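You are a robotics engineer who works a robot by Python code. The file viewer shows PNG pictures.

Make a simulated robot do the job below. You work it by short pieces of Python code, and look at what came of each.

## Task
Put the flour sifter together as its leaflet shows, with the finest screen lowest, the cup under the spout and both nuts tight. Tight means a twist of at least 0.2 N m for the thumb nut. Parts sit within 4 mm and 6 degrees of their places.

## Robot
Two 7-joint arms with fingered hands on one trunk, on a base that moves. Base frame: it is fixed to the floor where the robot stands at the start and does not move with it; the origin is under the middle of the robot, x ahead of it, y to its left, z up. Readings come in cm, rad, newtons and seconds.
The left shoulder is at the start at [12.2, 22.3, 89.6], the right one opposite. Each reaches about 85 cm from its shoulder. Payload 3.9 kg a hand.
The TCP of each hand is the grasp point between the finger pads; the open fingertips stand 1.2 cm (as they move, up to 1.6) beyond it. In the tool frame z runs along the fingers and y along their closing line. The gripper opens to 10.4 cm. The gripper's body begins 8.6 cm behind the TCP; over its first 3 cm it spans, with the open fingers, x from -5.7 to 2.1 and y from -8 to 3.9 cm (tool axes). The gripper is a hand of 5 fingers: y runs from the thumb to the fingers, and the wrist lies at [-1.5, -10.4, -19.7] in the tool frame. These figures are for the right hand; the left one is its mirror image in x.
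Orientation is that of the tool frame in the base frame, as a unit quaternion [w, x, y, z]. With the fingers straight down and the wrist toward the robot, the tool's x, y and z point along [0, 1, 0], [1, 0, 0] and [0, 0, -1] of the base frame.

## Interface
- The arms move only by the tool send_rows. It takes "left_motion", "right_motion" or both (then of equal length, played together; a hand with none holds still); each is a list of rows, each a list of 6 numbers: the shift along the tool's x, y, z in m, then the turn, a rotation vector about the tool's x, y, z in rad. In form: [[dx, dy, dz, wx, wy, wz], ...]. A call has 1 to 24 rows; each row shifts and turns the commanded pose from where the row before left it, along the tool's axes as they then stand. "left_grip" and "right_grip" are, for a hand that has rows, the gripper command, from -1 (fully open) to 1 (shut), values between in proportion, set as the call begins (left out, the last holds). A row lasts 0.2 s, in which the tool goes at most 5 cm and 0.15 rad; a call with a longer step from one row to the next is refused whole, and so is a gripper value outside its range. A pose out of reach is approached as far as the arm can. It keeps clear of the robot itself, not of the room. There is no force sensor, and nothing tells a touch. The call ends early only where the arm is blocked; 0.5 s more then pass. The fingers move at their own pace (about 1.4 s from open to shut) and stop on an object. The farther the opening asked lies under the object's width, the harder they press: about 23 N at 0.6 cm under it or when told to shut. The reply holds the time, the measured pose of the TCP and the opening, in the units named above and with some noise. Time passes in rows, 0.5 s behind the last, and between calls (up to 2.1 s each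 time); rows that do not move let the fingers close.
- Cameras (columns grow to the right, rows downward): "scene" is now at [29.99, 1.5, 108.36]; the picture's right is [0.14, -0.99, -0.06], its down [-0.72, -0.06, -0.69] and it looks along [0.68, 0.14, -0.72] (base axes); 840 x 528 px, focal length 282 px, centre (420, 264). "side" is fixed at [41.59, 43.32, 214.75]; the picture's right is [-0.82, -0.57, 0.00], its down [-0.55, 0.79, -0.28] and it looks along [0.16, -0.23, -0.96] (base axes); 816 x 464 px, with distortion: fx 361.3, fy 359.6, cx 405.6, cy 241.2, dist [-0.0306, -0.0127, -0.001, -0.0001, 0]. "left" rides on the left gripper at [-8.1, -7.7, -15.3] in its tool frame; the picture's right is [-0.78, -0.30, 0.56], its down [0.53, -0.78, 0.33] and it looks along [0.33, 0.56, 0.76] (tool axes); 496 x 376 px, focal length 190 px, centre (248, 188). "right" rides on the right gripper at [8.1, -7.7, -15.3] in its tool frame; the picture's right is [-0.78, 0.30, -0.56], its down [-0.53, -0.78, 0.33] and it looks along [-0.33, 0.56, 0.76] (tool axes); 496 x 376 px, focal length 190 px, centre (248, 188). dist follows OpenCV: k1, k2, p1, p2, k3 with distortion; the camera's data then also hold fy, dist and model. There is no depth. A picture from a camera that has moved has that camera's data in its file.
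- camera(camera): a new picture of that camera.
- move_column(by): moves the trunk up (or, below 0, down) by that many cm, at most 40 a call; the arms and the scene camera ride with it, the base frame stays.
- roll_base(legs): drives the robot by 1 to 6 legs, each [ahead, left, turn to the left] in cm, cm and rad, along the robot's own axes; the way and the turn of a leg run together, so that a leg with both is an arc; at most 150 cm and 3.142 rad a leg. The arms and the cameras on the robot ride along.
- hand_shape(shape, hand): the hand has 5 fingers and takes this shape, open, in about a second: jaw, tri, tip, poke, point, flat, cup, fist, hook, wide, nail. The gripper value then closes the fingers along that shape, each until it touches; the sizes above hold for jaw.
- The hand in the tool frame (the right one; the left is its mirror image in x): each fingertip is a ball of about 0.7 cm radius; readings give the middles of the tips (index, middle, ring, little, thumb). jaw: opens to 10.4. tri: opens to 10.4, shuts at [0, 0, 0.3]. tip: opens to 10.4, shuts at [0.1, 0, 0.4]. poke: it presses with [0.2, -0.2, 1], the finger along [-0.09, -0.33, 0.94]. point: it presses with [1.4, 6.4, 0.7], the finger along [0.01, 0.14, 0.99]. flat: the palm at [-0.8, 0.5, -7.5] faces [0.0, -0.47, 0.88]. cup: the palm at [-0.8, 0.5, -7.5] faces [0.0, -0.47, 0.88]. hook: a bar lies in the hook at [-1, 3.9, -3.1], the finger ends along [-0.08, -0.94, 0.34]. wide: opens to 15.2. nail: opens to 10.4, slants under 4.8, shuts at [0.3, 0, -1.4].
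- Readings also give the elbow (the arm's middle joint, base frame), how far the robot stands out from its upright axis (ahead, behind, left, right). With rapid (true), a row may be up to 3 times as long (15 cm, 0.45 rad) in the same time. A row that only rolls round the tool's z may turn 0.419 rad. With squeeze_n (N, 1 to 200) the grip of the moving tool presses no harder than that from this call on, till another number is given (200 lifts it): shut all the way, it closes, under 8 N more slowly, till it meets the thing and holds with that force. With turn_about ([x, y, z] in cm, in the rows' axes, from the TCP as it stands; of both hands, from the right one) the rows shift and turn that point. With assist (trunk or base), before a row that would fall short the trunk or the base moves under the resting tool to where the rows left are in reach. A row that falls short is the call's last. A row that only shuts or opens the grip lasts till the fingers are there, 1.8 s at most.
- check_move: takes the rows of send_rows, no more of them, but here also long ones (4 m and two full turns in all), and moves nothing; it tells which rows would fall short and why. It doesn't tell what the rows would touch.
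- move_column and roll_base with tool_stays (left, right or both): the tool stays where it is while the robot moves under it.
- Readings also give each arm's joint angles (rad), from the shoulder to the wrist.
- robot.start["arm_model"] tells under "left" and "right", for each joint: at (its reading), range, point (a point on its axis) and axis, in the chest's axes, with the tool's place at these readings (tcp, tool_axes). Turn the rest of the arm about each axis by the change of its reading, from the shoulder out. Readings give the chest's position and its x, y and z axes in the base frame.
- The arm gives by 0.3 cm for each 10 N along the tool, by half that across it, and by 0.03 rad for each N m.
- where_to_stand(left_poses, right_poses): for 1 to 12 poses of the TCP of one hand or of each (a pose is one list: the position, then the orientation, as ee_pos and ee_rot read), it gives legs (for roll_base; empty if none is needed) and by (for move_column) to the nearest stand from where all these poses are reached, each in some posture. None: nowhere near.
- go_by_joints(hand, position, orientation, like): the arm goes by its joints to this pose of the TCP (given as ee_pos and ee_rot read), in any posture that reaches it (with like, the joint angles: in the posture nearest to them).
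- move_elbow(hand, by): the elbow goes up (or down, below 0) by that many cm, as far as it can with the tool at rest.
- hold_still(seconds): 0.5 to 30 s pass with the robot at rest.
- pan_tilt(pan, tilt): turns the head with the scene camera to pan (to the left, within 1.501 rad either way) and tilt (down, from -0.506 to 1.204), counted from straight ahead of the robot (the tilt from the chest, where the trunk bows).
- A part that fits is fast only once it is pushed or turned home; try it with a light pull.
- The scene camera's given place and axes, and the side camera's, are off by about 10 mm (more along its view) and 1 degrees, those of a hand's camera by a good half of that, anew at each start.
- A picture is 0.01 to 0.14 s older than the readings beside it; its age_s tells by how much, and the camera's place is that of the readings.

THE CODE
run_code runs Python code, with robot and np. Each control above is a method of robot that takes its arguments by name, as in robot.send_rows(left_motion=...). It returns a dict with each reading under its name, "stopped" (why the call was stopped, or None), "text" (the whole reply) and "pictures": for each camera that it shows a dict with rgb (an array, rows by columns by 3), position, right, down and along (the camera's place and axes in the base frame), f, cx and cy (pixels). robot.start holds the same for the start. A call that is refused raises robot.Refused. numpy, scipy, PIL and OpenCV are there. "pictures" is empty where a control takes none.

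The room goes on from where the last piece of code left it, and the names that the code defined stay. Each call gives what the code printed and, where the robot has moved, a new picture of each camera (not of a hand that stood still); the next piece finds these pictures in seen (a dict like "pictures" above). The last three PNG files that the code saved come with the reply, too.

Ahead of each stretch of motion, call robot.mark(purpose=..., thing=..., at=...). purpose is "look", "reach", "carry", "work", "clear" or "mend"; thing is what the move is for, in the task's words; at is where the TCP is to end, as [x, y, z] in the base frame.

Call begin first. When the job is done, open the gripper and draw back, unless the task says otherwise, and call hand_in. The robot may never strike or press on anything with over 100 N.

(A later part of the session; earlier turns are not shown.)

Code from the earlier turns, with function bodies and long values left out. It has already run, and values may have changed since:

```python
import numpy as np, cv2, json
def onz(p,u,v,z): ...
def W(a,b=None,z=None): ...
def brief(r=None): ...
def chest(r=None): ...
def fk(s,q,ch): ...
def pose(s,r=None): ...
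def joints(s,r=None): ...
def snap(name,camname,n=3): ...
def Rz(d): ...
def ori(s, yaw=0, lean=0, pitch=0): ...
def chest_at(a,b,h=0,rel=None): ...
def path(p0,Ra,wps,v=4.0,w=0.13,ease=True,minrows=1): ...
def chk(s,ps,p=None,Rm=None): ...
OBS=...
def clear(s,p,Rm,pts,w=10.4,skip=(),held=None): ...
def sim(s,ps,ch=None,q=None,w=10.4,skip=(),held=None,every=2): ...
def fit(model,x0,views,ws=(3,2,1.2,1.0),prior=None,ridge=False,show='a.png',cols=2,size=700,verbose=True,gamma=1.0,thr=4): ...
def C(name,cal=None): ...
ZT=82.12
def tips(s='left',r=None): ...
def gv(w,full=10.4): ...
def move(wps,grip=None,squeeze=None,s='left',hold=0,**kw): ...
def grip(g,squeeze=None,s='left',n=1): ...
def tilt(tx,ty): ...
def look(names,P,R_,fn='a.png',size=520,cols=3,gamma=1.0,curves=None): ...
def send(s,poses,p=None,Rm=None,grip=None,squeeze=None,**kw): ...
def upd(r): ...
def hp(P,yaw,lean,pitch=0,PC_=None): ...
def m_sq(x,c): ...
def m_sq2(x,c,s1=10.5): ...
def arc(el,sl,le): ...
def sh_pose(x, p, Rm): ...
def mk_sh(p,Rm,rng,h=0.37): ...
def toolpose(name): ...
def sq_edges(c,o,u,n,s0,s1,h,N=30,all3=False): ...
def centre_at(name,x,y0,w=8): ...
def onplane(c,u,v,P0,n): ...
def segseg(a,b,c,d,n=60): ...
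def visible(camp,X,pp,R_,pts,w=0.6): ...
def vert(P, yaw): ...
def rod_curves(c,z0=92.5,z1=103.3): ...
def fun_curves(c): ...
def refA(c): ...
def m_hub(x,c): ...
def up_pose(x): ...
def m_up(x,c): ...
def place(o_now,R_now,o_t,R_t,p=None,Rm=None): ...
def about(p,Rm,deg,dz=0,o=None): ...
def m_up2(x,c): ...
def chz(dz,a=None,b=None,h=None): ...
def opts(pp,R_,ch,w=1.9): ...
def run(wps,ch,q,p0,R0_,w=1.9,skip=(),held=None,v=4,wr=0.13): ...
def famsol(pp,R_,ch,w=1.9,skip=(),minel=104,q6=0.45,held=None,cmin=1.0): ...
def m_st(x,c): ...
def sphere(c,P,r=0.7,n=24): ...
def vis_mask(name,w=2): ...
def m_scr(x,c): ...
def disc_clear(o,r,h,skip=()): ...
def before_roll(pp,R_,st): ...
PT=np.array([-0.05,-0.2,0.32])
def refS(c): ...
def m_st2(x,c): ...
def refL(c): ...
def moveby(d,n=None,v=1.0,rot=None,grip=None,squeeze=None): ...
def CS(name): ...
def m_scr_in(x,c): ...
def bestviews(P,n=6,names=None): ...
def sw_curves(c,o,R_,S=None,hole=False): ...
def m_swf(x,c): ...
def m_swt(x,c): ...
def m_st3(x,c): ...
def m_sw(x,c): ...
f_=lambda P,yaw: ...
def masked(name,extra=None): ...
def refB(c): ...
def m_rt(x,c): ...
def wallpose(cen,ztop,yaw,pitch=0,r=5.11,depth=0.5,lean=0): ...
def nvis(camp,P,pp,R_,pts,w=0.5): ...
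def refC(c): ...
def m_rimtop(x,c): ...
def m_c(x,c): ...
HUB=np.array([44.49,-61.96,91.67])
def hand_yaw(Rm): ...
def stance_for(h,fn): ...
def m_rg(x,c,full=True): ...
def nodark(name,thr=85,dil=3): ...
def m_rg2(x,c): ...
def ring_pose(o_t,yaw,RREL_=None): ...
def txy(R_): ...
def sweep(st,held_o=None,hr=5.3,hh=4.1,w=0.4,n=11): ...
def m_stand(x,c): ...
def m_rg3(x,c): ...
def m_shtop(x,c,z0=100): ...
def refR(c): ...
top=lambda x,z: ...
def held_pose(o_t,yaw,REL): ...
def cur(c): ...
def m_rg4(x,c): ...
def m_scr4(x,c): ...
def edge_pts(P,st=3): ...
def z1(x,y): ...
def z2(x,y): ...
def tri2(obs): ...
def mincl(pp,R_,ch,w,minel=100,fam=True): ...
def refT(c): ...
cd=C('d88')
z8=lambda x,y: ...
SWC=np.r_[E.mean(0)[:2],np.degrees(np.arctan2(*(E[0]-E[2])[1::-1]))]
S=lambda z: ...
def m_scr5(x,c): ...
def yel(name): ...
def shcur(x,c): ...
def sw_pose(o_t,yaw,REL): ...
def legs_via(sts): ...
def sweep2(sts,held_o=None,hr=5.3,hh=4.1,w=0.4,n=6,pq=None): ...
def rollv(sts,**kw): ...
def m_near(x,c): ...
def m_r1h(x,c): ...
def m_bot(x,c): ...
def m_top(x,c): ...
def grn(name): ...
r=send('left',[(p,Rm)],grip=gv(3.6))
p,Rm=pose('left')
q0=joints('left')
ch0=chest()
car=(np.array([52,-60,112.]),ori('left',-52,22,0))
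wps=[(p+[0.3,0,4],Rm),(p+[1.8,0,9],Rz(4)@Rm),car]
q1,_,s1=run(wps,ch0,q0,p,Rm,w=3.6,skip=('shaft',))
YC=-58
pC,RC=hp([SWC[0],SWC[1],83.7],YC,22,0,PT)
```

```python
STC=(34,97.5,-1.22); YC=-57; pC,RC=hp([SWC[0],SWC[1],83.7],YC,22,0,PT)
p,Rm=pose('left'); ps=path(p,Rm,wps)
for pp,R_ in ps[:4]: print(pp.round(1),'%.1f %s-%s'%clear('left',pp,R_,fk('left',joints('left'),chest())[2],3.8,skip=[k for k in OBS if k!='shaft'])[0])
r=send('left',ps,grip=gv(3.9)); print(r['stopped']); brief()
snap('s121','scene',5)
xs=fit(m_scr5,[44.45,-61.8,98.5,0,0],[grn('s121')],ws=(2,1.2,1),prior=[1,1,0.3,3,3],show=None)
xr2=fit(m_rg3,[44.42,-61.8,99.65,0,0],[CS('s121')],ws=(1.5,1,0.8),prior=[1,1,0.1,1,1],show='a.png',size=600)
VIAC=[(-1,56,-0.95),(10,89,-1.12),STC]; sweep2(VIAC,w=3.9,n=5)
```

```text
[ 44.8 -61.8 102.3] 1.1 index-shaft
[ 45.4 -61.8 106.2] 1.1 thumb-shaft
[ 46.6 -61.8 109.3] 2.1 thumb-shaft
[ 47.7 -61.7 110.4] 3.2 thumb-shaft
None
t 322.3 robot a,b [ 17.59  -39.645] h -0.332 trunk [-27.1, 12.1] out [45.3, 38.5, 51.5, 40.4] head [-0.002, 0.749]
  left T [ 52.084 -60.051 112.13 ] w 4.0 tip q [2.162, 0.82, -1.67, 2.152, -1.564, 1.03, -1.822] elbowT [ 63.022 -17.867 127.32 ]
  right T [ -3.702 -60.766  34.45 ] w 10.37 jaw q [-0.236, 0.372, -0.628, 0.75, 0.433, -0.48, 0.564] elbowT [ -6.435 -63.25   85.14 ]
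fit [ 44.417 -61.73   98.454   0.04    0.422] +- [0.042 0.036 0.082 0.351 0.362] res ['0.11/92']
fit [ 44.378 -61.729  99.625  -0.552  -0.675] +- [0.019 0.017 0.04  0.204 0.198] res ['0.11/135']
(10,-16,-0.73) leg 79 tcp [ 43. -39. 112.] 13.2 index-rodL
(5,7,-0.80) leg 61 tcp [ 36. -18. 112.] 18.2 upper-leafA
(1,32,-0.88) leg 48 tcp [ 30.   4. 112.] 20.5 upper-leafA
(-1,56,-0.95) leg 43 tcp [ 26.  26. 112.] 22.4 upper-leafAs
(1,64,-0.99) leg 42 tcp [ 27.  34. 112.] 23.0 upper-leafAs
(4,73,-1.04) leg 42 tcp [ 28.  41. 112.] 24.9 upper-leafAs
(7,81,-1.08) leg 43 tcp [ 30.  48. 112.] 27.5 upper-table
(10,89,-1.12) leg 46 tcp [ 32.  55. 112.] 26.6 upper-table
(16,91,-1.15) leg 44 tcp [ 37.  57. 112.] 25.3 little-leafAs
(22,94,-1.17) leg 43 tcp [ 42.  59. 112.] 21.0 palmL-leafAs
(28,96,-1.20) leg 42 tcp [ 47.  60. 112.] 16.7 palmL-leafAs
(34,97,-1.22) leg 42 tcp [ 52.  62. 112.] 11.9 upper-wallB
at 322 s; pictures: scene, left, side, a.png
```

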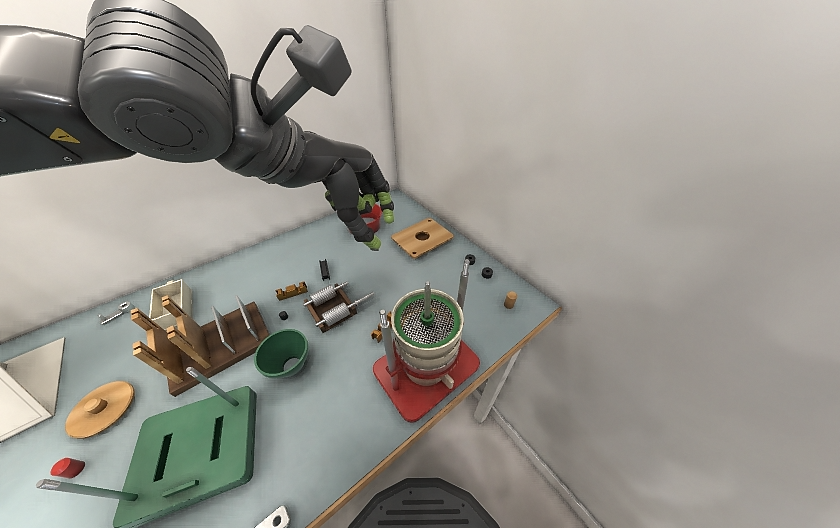

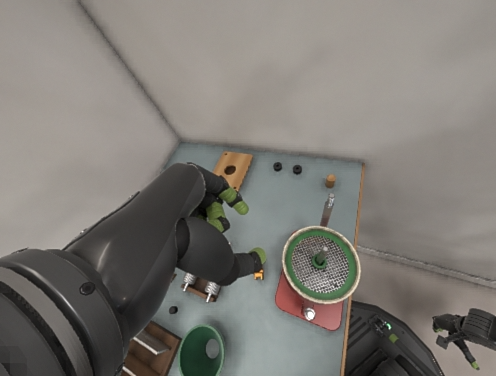

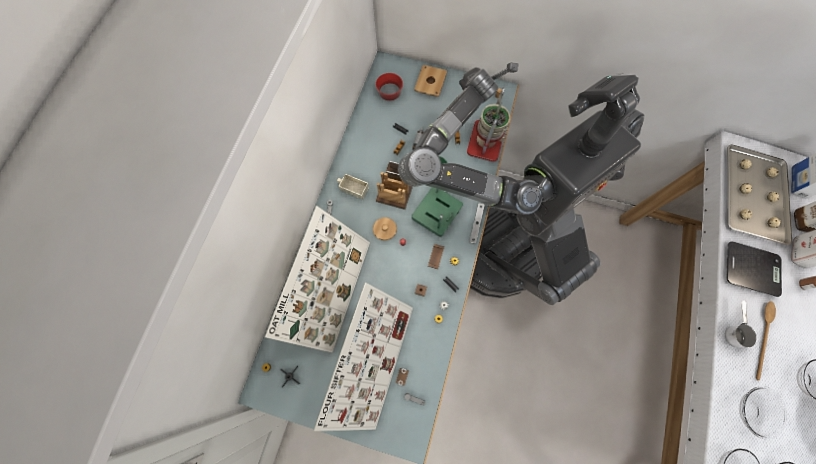

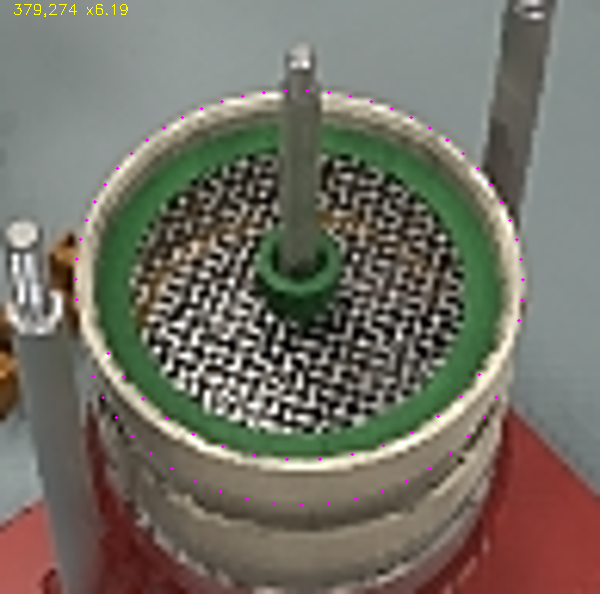

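```python
snap('l121','left',3); masked('l121')
print([onz(cd,u,v,z).round(0) for u,v,z in ((708,135,80),(678,460,80),(665,460,20),(622,220,0))])
robot.mark(purpose='reach',thing='sweeper',at=W(*pC).tolist())
r=rollv(VIAC); print(r['stopped']); brief()
snap('s122','scene',5); snap('l122','left',3); masked('l122')
```

```text
[array([-50., -96.,  80.]), array([-46.,  38.,  80.]), array([-84.,  44.,  20.]), array([-57., -87.,   0.])]
None
t 331.2 robot a,b [32.365 98.542] h -0.89 trunk [-27.0, 12.1] out [45.4, 38.5, 51.5, 40.4] head [-0.002, 0.749]
  left T [ 50.852  63.341 112.07 ] w 4.0 tip q [2.162, 0.819, -1.669, 2.15, -1.564, 1.03, -1.824] elbowT [ 82.323  92.922 127.29 ]
  right T [ 3.403 92.259 34.5  ] w 10.37 jaw q [-0.236, 0.372, -0.628, 0.75, 0.433, -0.48, 0.564] elbowT [-0.192 91.462 85.35 ]
at 331 s; pictures: scene, right, left, side
```

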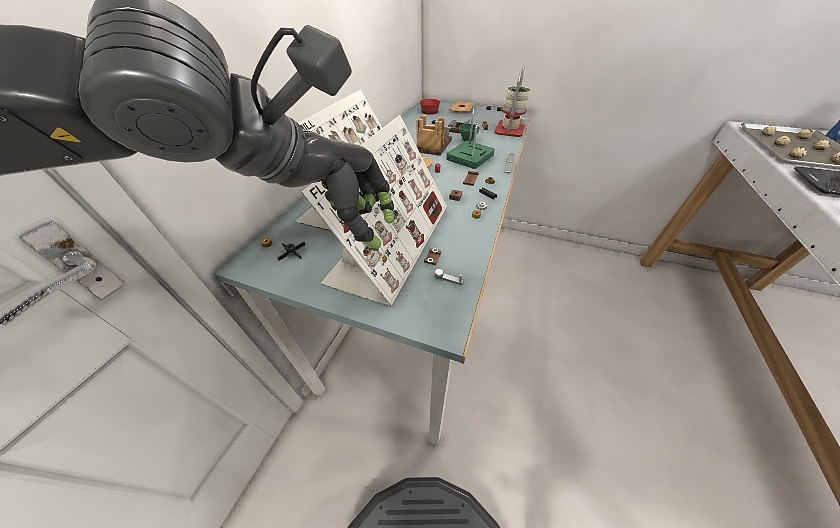

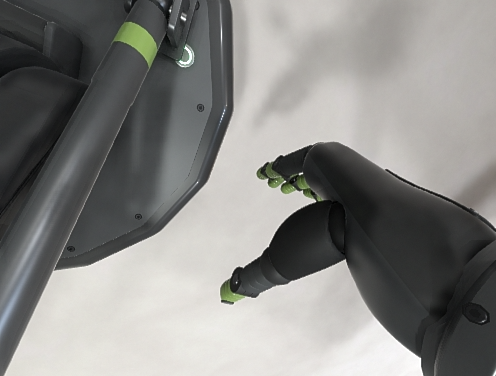

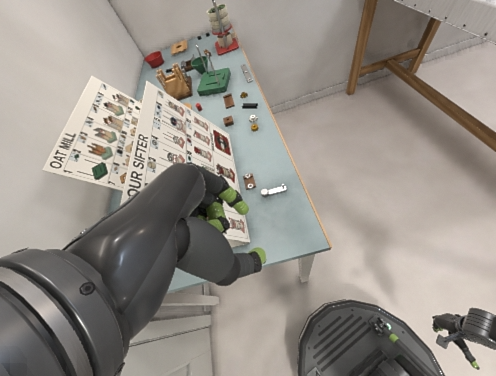

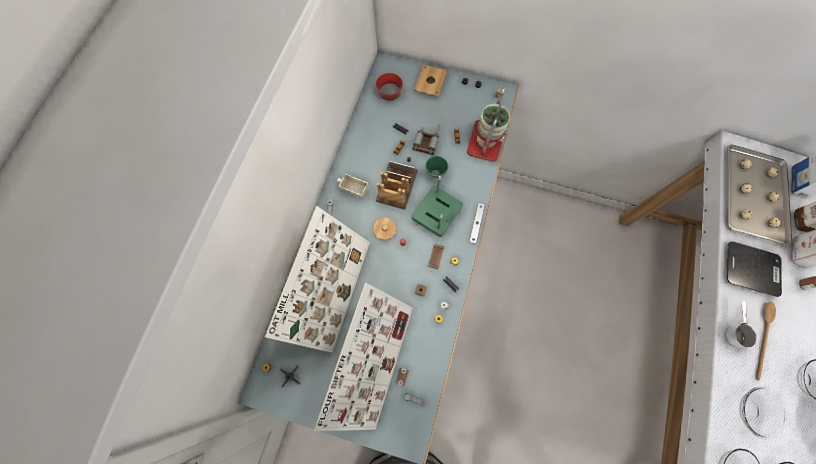

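```python
c=CS('s122')
xc=fit(m_sw,[SWC[0],SWC[1],ZT,0,0,SWC[2]],[c],ws=(4,3,2,1.2,1),prior=[1,1,0.02,.01,.01,5],show='b.png',size=500,gamma=0.7)
print('handle',tri2([(c,(72,260)),(CS('s103'),(374,122))]),tri2([(c,(3,321)),(CS('s103'),(337,121))]))
print('leaflet corner',onz(c,391,305,ZT),onz(c,321,283,ZT))
SWC=np.r_[xc[:2],xc[5]]; pC,RC=hp([SWC[0],SWC[1],83.7],YC,22,0,PT)
p,Rm=pose('left')
wps2=[(np.array([73,61,113.]),ori('left',-70,22,0)),(pC+[-1.5,2.5,19],RC),(pC+[0,0,8],RC),(pC+[0,0,2.8],RC)]
ps=path(p,Rm,wps2); sim('left',ps+[(pC,RC)],w=3.9); print(chk('left',ps+[(pC,RC)]))
```

```text
fit [ 88.979  47.384  82.121  -0.     -0.    -18.462] +- [0.028 0.022 0.02  0.01  0.01  0.235] res ['0.10/104']
handle (array([104.123,  76.629, 101.238]), [0.06, 0.06]) (array([ 98.832,  87.761, 101.583]), [0.13, 0.13])
leaflet corner [56.185 54.505 82.12 ] [75.17  54.226 82.12 ]
0 [ 53.  63. 112.] [ 2.16  0.87 -1.67  2.13 -1.54  1.04 -1.88]  el [ 83.  95. 127.] 12.4 little-leafAs
2 [ 62.  63. 113.] [ 2.15  1.03 -1.69  2.04 -1.49  1.08 -2.08]  el [ 85.  99. 124.] 7.8 little-leafAs
4 [ 69.  62. 113.] [ 2.14  1.11 -1.7   1.9  -1.47  1.1  -2.23]  el [ 86. 101. 123.] 4.0 index-leafAs
6 [ 76.  60. 112.] [ 2.1   1.12 -1.72  1.72 -1.46  1.09 -2.35]  el [ 86. 101. 122.] 6.4 index-leafA
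8 [ 83.  55. 109.] [ 1.99  1.03 -1.75  1.45 -1.46  0.99 -2.47]  el [ 86.  98. 122.] 9.8 thumb-leafA
10 [ 87.  50. 104.] [ 1.86  0.91 -1.77  1.19 -1.44  0.88 -2.53]  el [ 85.  94. 120.] 6.4 palmL-wallB
12 [89. 48. 97.] [ 1.71  0.83 -1.77  1.04 -1.4   0.75 -2.62]  el [ 84.  91. 117.] 4.9 palmL-wallB
14 [89. 47. 89.] [ 1.55  0.78 -1.76  0.94 -1.36  0.61 -2.7 ]  el [ 83.  89. 113.] 4.6 palmL-wallB
16 [89. 47. 84.] [ 1.45  0.74 -1.74  0.87 -1.33  0.54 -2.78]  el [ 82.  89. 110.] 4.1 fore-handle
every row is in reach
at 331 s; pictures: scene, side, b.png
```

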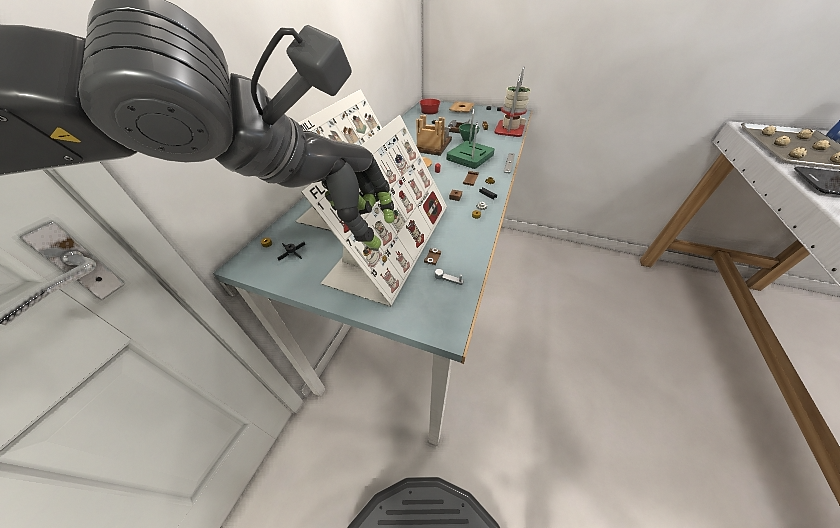

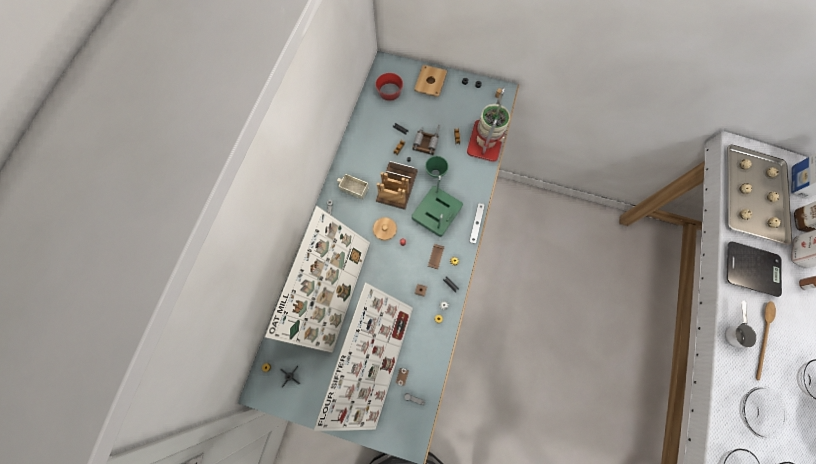

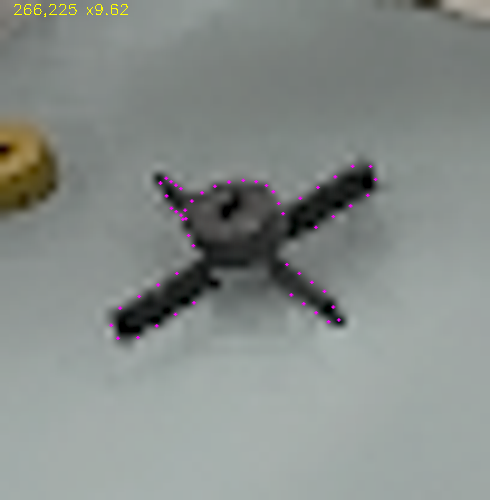

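```python
r=send('left',ps); print(r['stopped']); brief()
snap('l123','left',4); masked('l123'); snap('s123','scene',4)
t=tips(); tc=(t[0]+t[4])/2; print(tc)
xb=fit(m_sw,[SWC[0],SWC[1],ZT,0,0,SWC[2]],[C('l123')],ws=(4,2,1.2,1),prior=[1,1,0.5,.01,.01,5],show='a.png',size=700,gamma=0.6)
```

```text
None
t 335.5 robot a,b [32.365 98.542] h -0.89 trunk [-27.0, 12.1] out [73.2, 38.4, 50.8, 40.2] head [-0.002, 0.749]
  left T [89.315 47.422 86.72 ] w 4.03 tip q [1.503, 0.782, -1.747, 0.941, -1.386, 0.578, -2.698] elbowT [ 82.728  89.162 112.15 ]
  right T [ 3.416 92.234 34.5  ] w 10.37 jaw q [-0.23, 0.367, -0.63, 0.737, 0.438, -0.475, 0.557] elbowT [-0.255 91.779 85.41 ]
[89.154 47.382 86.475]
fit [ 88.755  47.704  82.353   0.     -0.    -18.221] +- [0.03  0.038 0.125 0.01  0.01  0.186] res ['0.17/57']
at 336 s; pictures: scene, left, side, a.png
```

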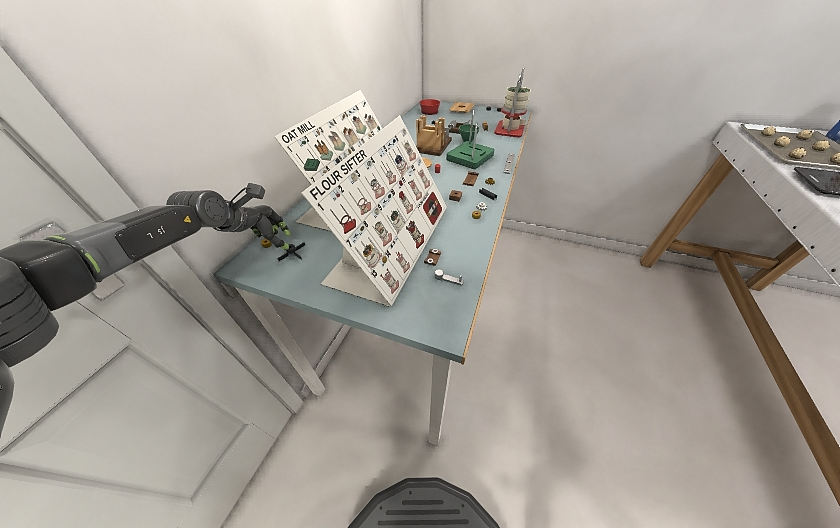

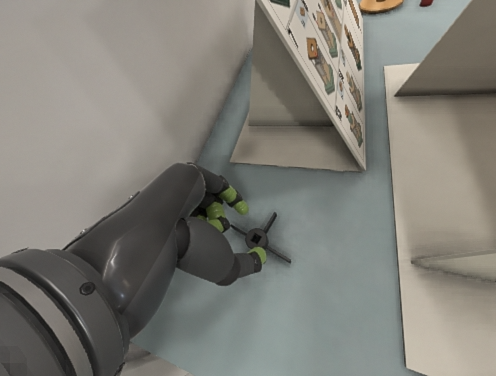

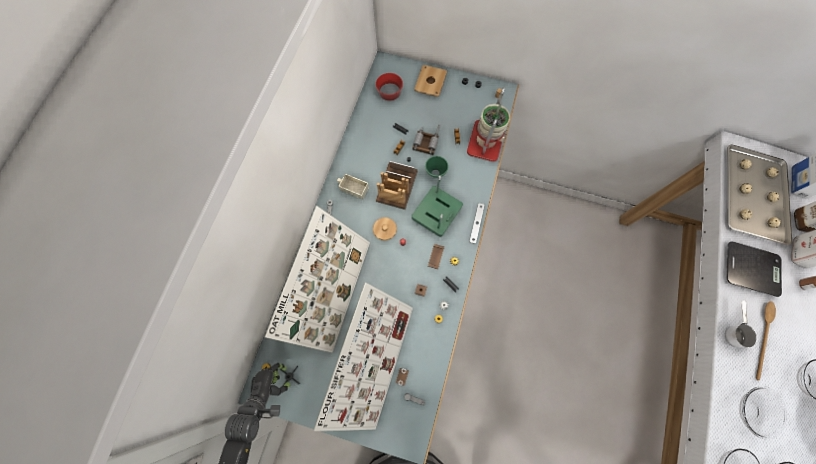

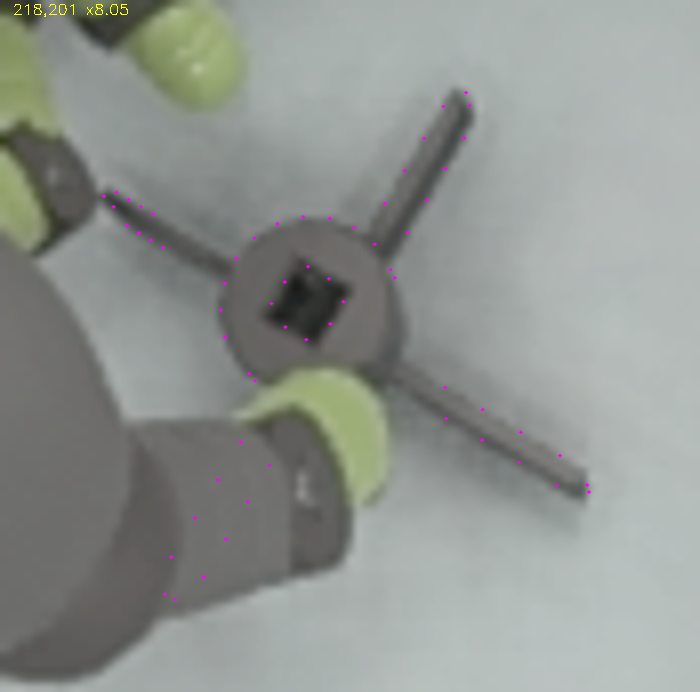

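```python
p,Rm=pose('left'); d=np.array([-0.22,0.08,0])
r=send('left',[(p+d+[0,0,z],Rm) for z in (-1.2,-2.15,-2.68)]); print(r['stopped']); t=tips(); print((t[0]+t[4])/2)
snap('l124','left',4); masked('l124')
xb=fit(m_sw,xb,[C('l124')],ws=(3,2,1.2,1),prior=[1,1,0.5,.01,.01,5],show='b.png',size=600,gamma=0.6)
t=tips(); tc=(t[0]+t[4])/2; f=Rz(YC)[:,0]; l=Rz(YC)[:,1]; e=xb[:3]-tc; print('fwd',e@f,'lean',e@l,'z',e[2])
```

```text
None
[89.024 47.435 83.736]
fit [ 88.714  47.783  82.526   0.     -0.    -18.294] +- [0.03  0.036 0.105 0.01  0.01  0.181] res ['0.19/58']
fwd -0.4602477957452344 lean -0.07062560961586162 z -1.2101930345195058
at 337 s; pictures: scene, left, side, b.png
```

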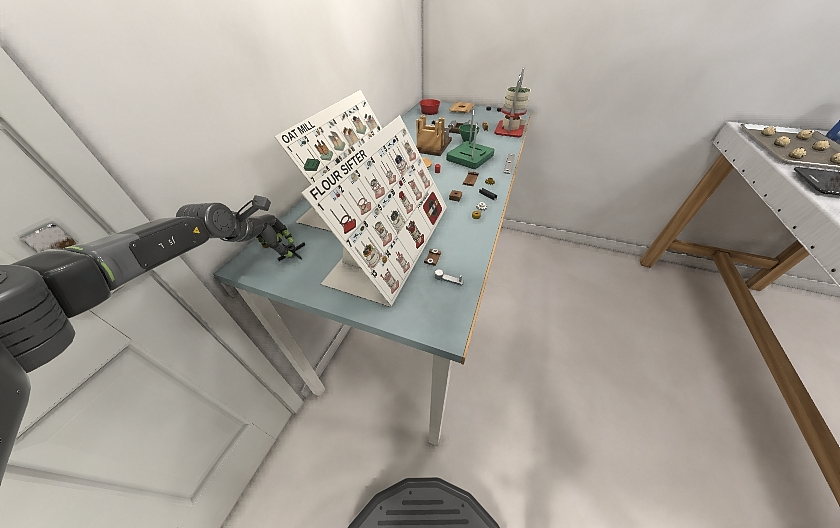

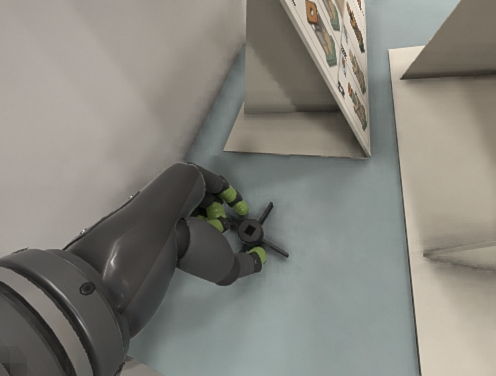

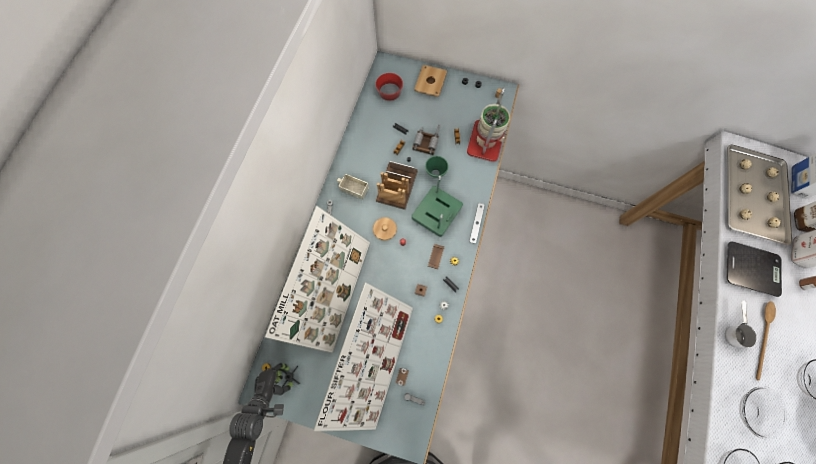

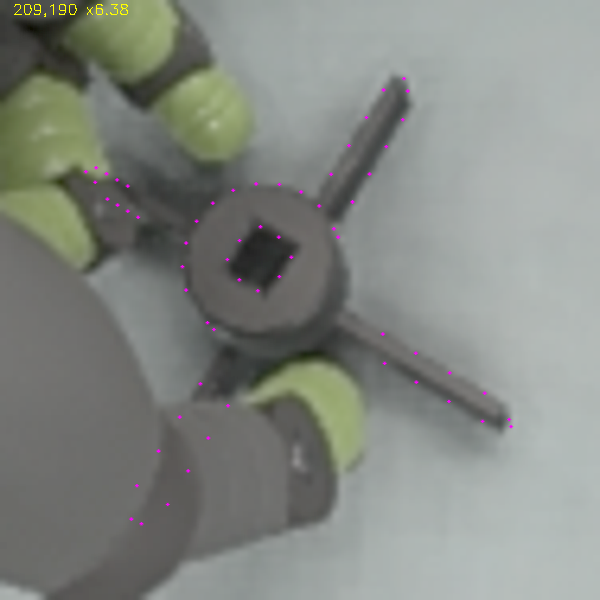

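```python
r=grip(1,squeeze=10); t=tips(); print((t[0]+t[4])/2)
robot.mark(purpose='carry',thing='sweeper',at=W(HUB[0],HUB[1],100.9).tolist())
p,Rm=pose('left')
r=send('left',[(p,Rm),(p,Rm),(p+[0,0,0.6],Rm),(p+[0,0,1.8],Rm),(p+[0,0,3.2],Rm)]); print(r['stopped']); brief()
snap('l125','left',4); masked('l125'); snap('s125','scene',4); t=tips(); tc=(t[0]+t[4])/2; print(tc)
xb=fit(m_sw,[*(tc-[0,0,1.55]),0,0,-18.3],[C('l125')],ws=(4,2,1.2,1),prior=[1,1,1,5,5,5],show='a.png',size=700,gamma=0.6)
xb2=fit(m_sw,xb,[CS('s125')],ws=(3,2,1.2,1),prior=[1,1,0.1,5,5,5],show='b.png',size=500,gamma=0.6)
```

```text
width 2.3 [[-0.01, 1.9, 0.33], [0.73, -0.38, -5.28], [2.57, -0.72, -5.96], [3.72, -0.72, -6.52], [-0.02, -1.6, 0.19]]
[89.178 47.299 83.744]
None
t 339.7 robot a,b [32.365 98.542] h -0.89 trunk [-27.0, 12.1] out [72.6, 38.4, 51.0, 40.2] head [-0.002, 0.749]
  left T [89.011 47.428 87.17 ] w 2.29 tip q [1.513, 0.789, -1.745, 0.965, -1.412, 0.586, -2.67] elbowT [ 83.278  89.549 112.2  ]
  right T [ 3.409 92.246 34.5  ] w 10.37 jaw q [-0.23, 0.367, -0.63, 0.737, 0.438, -0.475, 0.557] elbowT [ 0.152 91.801 85.35 ]
[88.96  47.228 86.924]
fit [ 88.935  47.298  85.705   0.996   0.691 -16.374] +- [0.035 0.041 0.113 0.635 0.596 0.258] res ['0.14/56']
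fit [ 88.72   47.206  85.684  -0.085  -0.126 -17.022] +- [0.105 0.083 0.095 0.384 1.174 0.532] res ['0.08/104']
at 340 s; pictures: scene, left, side, a.png, b.png
```

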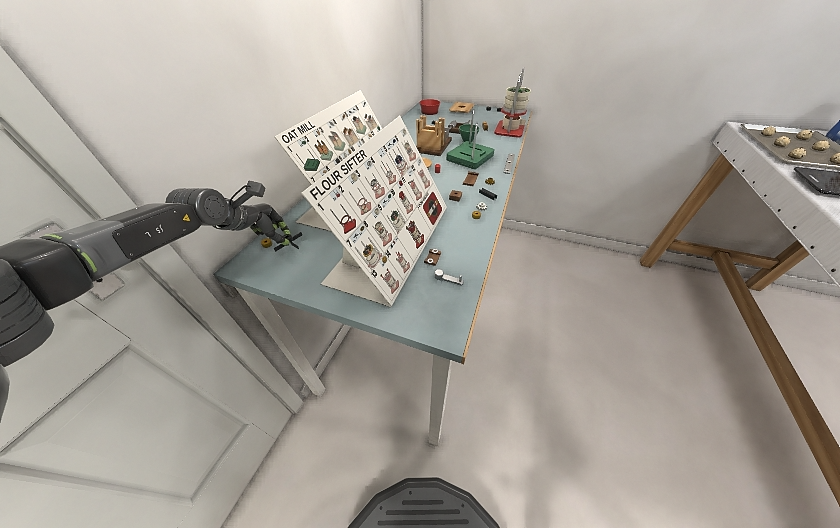

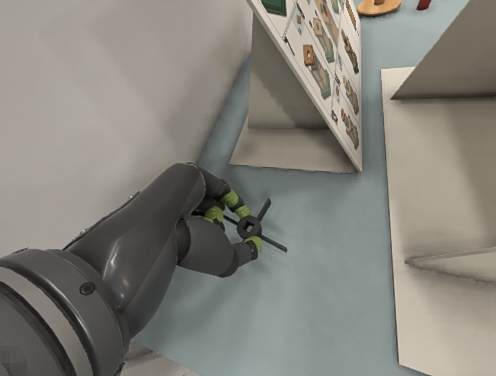

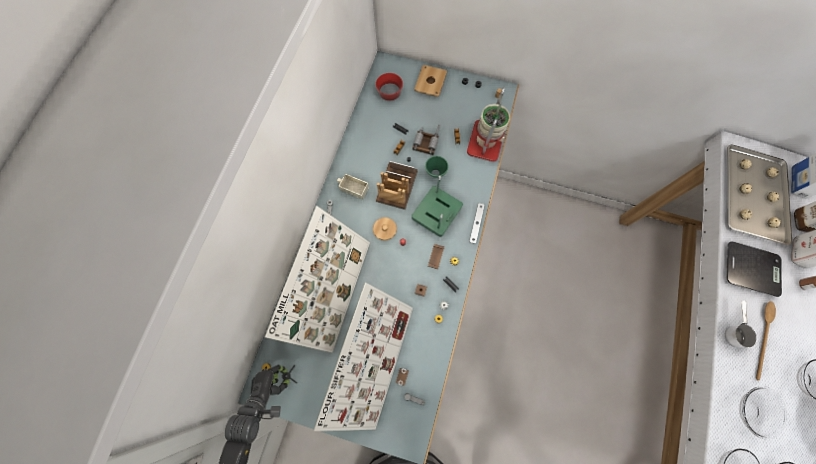

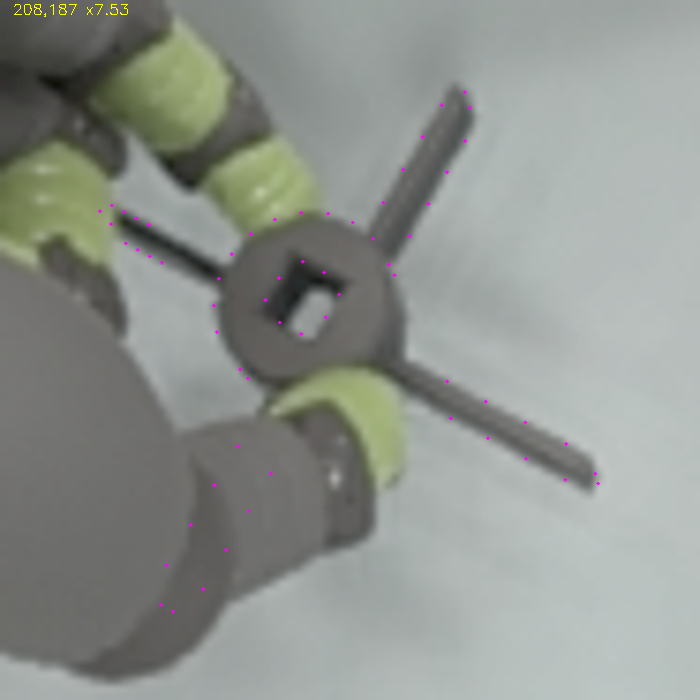

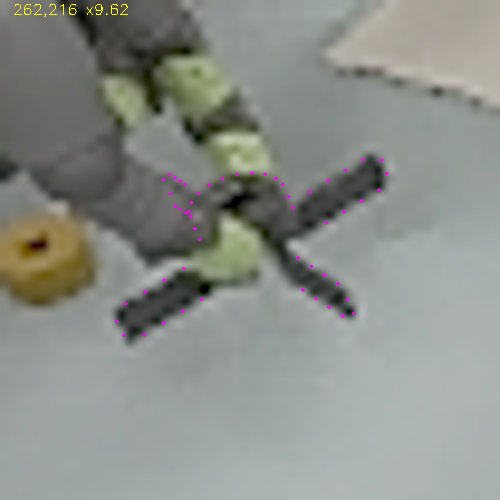

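```python
p,Rm=pose('left'); CREL=(Rm.T@(np.array([88.9,47.27,85.6])-p),Rm.T@tilt(0.4,0.3)@Rz(-16.7))
ST2=(17.0,-39.4,-0.66)
pre=before_roll(*sw_pose([47,-61,110.5],-30,CREL),ST2); print(pre[0],hand_yaw(pre[1]))
wps=[(p+[0,0,6],Rm),(p+[-2,3,17],Rz(-4)@Rm),(np.array([73,63,113.]),Rz(-22)@Rm),pre]
ps=path(p,Rm,wps,v=3.8); qe=sim('left',ps,w=2.3,every=3); print(min(disc_clear(k+R2@CREL[0],4.3,2) for k,R2 in ps)); print(chk('left',ps))
VIAB=[(9,89,-1.1),(-1,56,-0.95),ST2]; sweep2(VIAB,CREL[0]+pre[1].T@[0,0,2],4.3,2,w=2.3,n=5,pq=(*pre,qe))
```

```text
[ 46.809  64.48  112.069] -101.70027392542971
0 [89. 47. 89.] [ 1.55  0.79 -1.74  0.97 -1.41  0.62 -2.66]  el [ 83.  90. 113.] 4.8 palmL-wallB
3 [ 88.  49. 100.] [ 1.75  0.86 -1.73  1.09 -1.42  0.83 -2.63]  el [ 84.  92. 118.] 5.6 palmL-wallB
6 [ 84.  54. 108.] [ 1.92  1.01 -1.7   1.34 -1.4   0.99 -2.63]  el [ 86.  97. 121.] 8.8 fore-wallB
9 [ 76.  62. 113.] [ 2.05  1.17 -1.65  1.72 -1.36  1.12 -2.54]  el [ 86. 103. 121.] 7.1 index-leafAs
12 [ 67.  64. 113.] [ 2.08  1.14 -1.63  1.92 -1.33  1.11 -2.46]  el [ 86. 102. 122.] 6.7 index-leafAs
15 [ 57.  64. 113.] [ 2.08  0.98 -1.61  2.06 -1.35  1.03 -2.31]  el [ 85.  97. 124.] 10.4 little-leafAs
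18 [ 47.  64. 112.] [ 2.09  0.76 -1.6   2.1  -1.41  0.95 -2.14]  el [ 82.  91. 127.] 14.0 upper-wallB
(np.float64(3.669408412691623), 'leafAs')
every row is in reach
(26,96,-1.18) leg 43 tcp [ 42.  63. 112.] 19.7 upper-wallB  held 22.5 leafAs
(21,94,-1.16) leg 44 tcp [ 37.  61. 112.] 25.4 upper-wallB  held 26.4 leafAs
(15,92,-1.13) leg 45 tcp [ 32.  59. 112.] 26.1 upper-table  held 29.5 crankO
(9,89,-1.10) leg 47 tcp [ 27.  57. 112.] 26.8 upper-table  held 30.3 crankO
(6,81,-1.06) leg 44 tcp [ 25.  49. 112.] 26.6 upper-leafAs  held 29.1 crankO
(3,73,-1.03) leg 42 tcp [ 24.  42. 112.] 23.6 upper-leafAs  held 29.3 crankO
(1,64,-0.99) leg 42 tcp [ 23.  34. 112.] 21.8 upper-leafAs  held 30.7 crankO
(-1,56,-0.95) leg 43 tcp [ 22.  27. 112.] 21.3 upper-leafAs  held 33.5 crankO
(1,32,-0.88) leg 48 tcp [ 26.   4. 112.] 19.8 upper-leafA  held 33.5 grodL
(5,8,-0.80) leg 61 tcp [ 31. -18. 112.] 17.4 upper-leafA  held 21.5 grodL
(10,-16,-0.73) leg 79 tcp [ 38. -40. 112.] 14.3 index-rodL  held 12.1 rodL
(17,-39,-0.66) leg 56 tcp [ 47. -61. 112.] 4.2 thumb-shaft  held 2.8 shaft
at 340 s; pictures: scene, side
```

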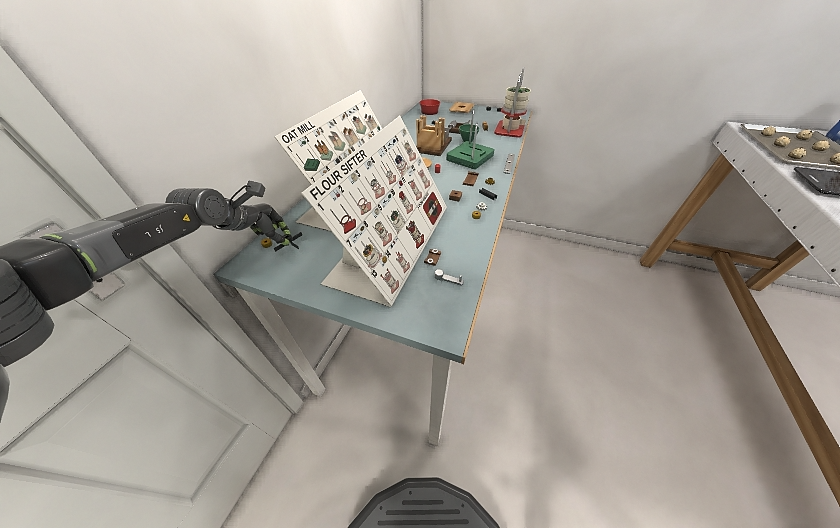

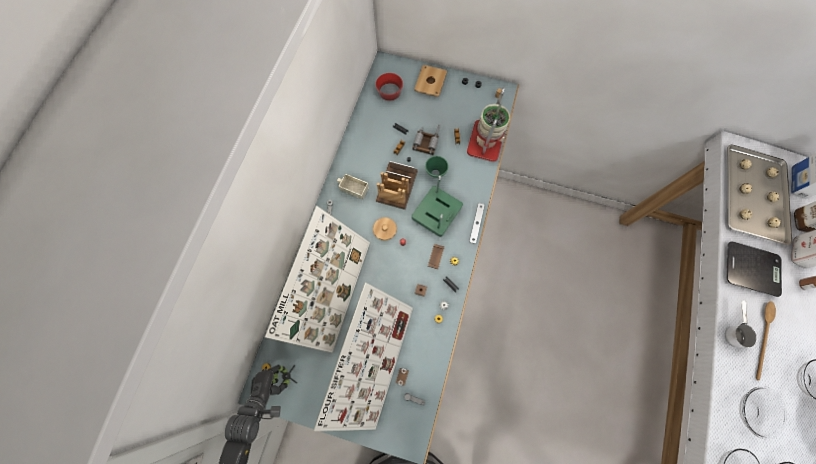

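```python
r=send('left',ps); print(r['stopped']); brief()
snap('l126','left',3); masked('l126'); snap('s126','scene',4)
p,Rm=pose('left'); o=p+Rm@CREL[0]; Rr=Rm@CREL[1]; yw=np.degrees(np.arctan2(Rr[1,0],Rr[0,0])); print(o,txy(Rr),yw)
xb=fit(m_sw,[*o,0,0,yw],[CS('s126')],ws=(3,2,1.2,1),prior=[1,1,0.2,5,5,5],show=None)
if np.linalg.norm(xb[:3]-o)<0.6 and np.hypot(xb[3],xb[4])<5:
    VIAB[-1]=(15.8,-39.4,-0.66); r=rollv(VIAB); print(r['stopped']); brief()
    snap('s127','scene',5); snap('l127','left',3); masked('l127')
    p,Rm=pose('left'); o=p+Rm@CREL[0]; Rr=Rm@CREL[1]; yw=np.degrees(np.arctan2(Rr[1,0],Rr[0,0])); print(o,txy(Rr),yw)
    xb=fit(m_sw,[*o,0,0,yw],[CS('s127')],ws=(3,2,1.2,1),prior=[1,1,0.1,5,5,5],show='a.png',gamma=0.7)
```

```text
None
t 344.5 robot a,b [32.365 98.542] h -0.89 trunk [-27.0, 12.1] out [44.1, 38.4, 50.1, 40.2] head [-0.002, 0.749]
  left T [ 47.057  64.476 112.18 ] w 2.29 tip q [2.098, 0.771, -1.613, 2.112, -1.405, 0.941, -2.152] elbowT [ 82.129  91.29  126.7  ]
  right T [ 3.371 92.259 34.48 ] w 10.37 jaw q [-0.229, 0.363, -0.625, 0.73, 0.44, -0.471, 0.55] elbowT [ 0.152 91.801 85.35 ]
[ 46.856  64.424 110.612] [np.float64(-0.18874206560206336), np.float64(0.29818127388433086)] -61.813900220944596
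fit [ 46.752  64.33  110.492  -1.293  -0.974 -60.859] +- [0.039 0.089 0.087 1.247 0.842 0.212] res ['0.20/103']
None
t 353.1 robot a,b [ 14.553 -38.825] h -0.334 trunk [-27.2, 12.0] out [44.1, 38.4, 50.2, 40.2] head [-0.002, 0.749]
  left T [ 45.405 -60.549 112.26 ] w 2.22 tip q [2.098, 0.771, -1.613, 2.11, -1.405, 0.941, -2.152] elbowT [ 61.04  -19.579 126.66 ]
  right T [ -6.286 -60.012  34.47 ] w 10.37 jaw q [-0.229, 0.363, -0.625, 0.73, 0.44, -0.471, 0.55] elbowT [ -8.754 -62.427  85.21 ]
[ 45.266 -60.7   110.692] [np.float64(-0.3704418806780122), np.float64(0.026333371122114178)] -29.941569395901507
fit [ 45.083 -60.822 110.579  -0.617   0.145 -29.391] +- [0.06  0.043 0.067 0.628 1.286 0.195] res ['0.14/102']
at 353 s; pictures: scene, right, left, side, a.png
```

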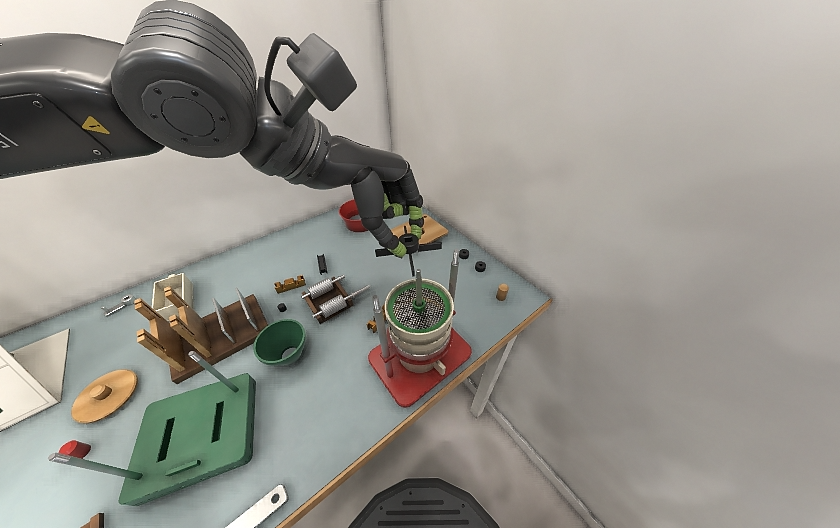

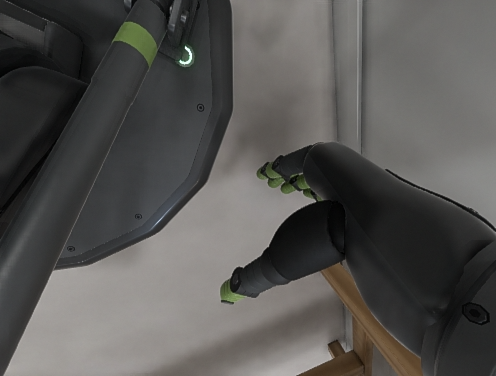

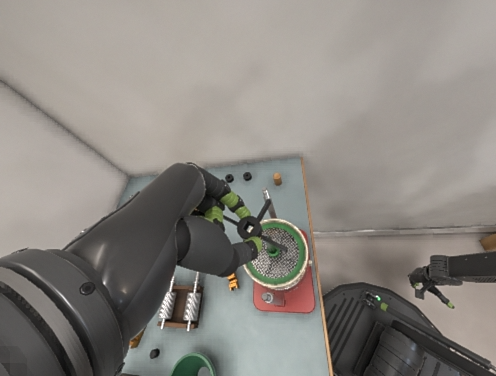

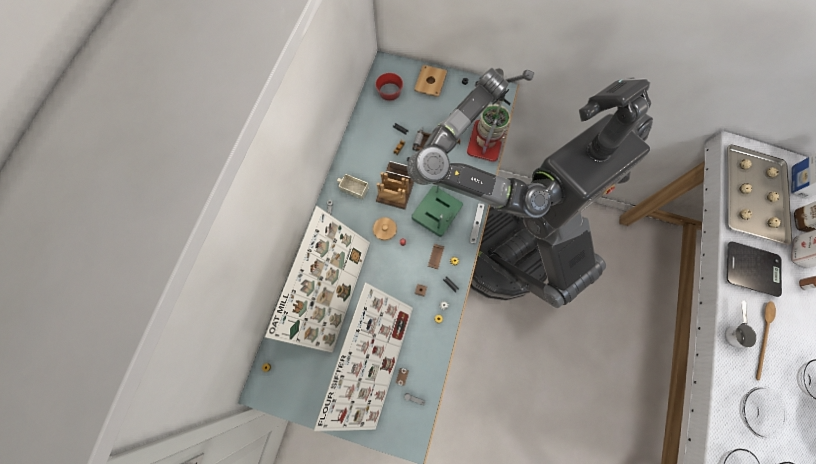

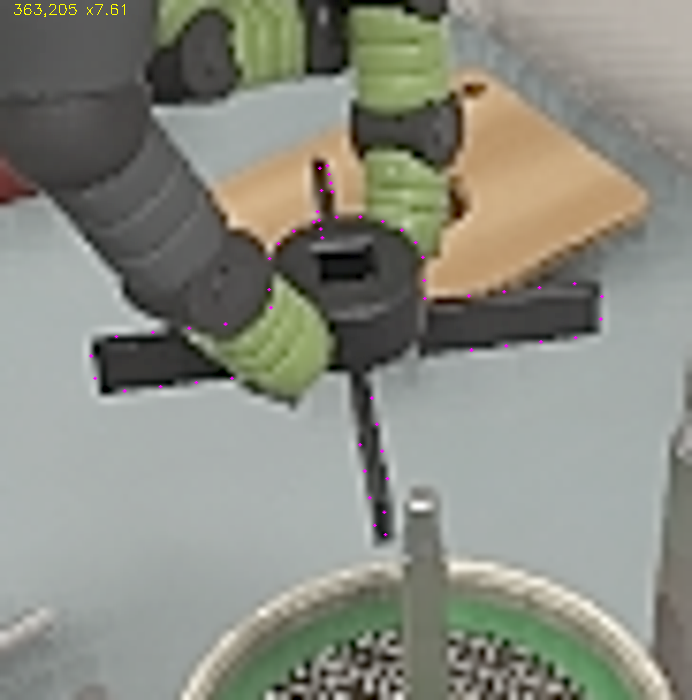

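```python
c=CS('s127'); pk=onz(c,363+422/7.61,205+500/7.61,107.28); print(pk)
cl=C('l127')
xq=fit(lambda x,c:m_shtop(x,c,101),[44.42,-61.82,0,0,-28],[c,CS('s121')],ws=(2,1.2,1),prior=[.1,.1,1,1,10],show=None); print(top(xq,107.3))
look([c,cl,'l121'],[44.4,-61.8,105],2.5,fn='b.png',size=500,curves=lambda c:shcur(xq,c)[-1:])
p,Rm=pose('left'); on=np.array([45.1,-60.8,110.58]); Rn=tilt(-0.5,0.1)@Rz(-29.4)
cen=(pk[:2]+top(xq,107.3)[:2])/2
r=move([place(on,Rn,[*cen,108.6],Rz(-29.4),p,Rm),place(on,Rn,[*cen,106.7],Rz(-29.4),p,Rm)],v=1.1); print(r['stopped']); brief()
snap('s128','scene',5); snap('l128','left',4); masked('l128')
t=tips(); tc=(t[0]+t[4])/2; print(tc)
xb2=fit(m_sw,[*cen,tc[2]-1.4,0,0,-29.4],[CS('s128')],ws=(3,2,1.2,1),prior=[1,1,0.1,5,5,5],show='a.png',gamma=0.7)
```

```text
[ 44.306 -61.649 107.28 ]
fit [ 44.477 -61.682  -0.088  -0.772 -27.654] +- [0.075 0.063 0.435 0.515 0.806] res ['0.30/117', '0.28/118']
[ 44.267 -61.658 107.299]
None
t 354.6 robot a,b [ 14.553 -38.825] h -0.334 trunk [-27.2, 12.0] out [44.0, 38.4, 49.5, 40.2] head [-0.002, 0.749]
  left T [ 44.403 -61.47  108.36 ] w 2.22 tip q [2.039, 0.74, -1.663, 2.157, -1.546, 0.887, -2.061] elbowT [ 61.462 -20.847 125.56 ]
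  right T [ -6.289 -60.022  34.46 ] w 10.37 jaw q [-0.229, 0.363, -0.625, 0.73, 0.44, -0.471, 0.55] elbowT [ -9.288 -62.101  85.37 ]
[ 44.311 -61.655 108.114]
fit [ 44.329 -61.741 106.588   0.277   1.313 -29.326] +- [0.055 0.043 0.074 0.564 1.173 0.206] res ['0.15/97']
at 355 s; pictures: scene, left, side, b.png, a.png
```

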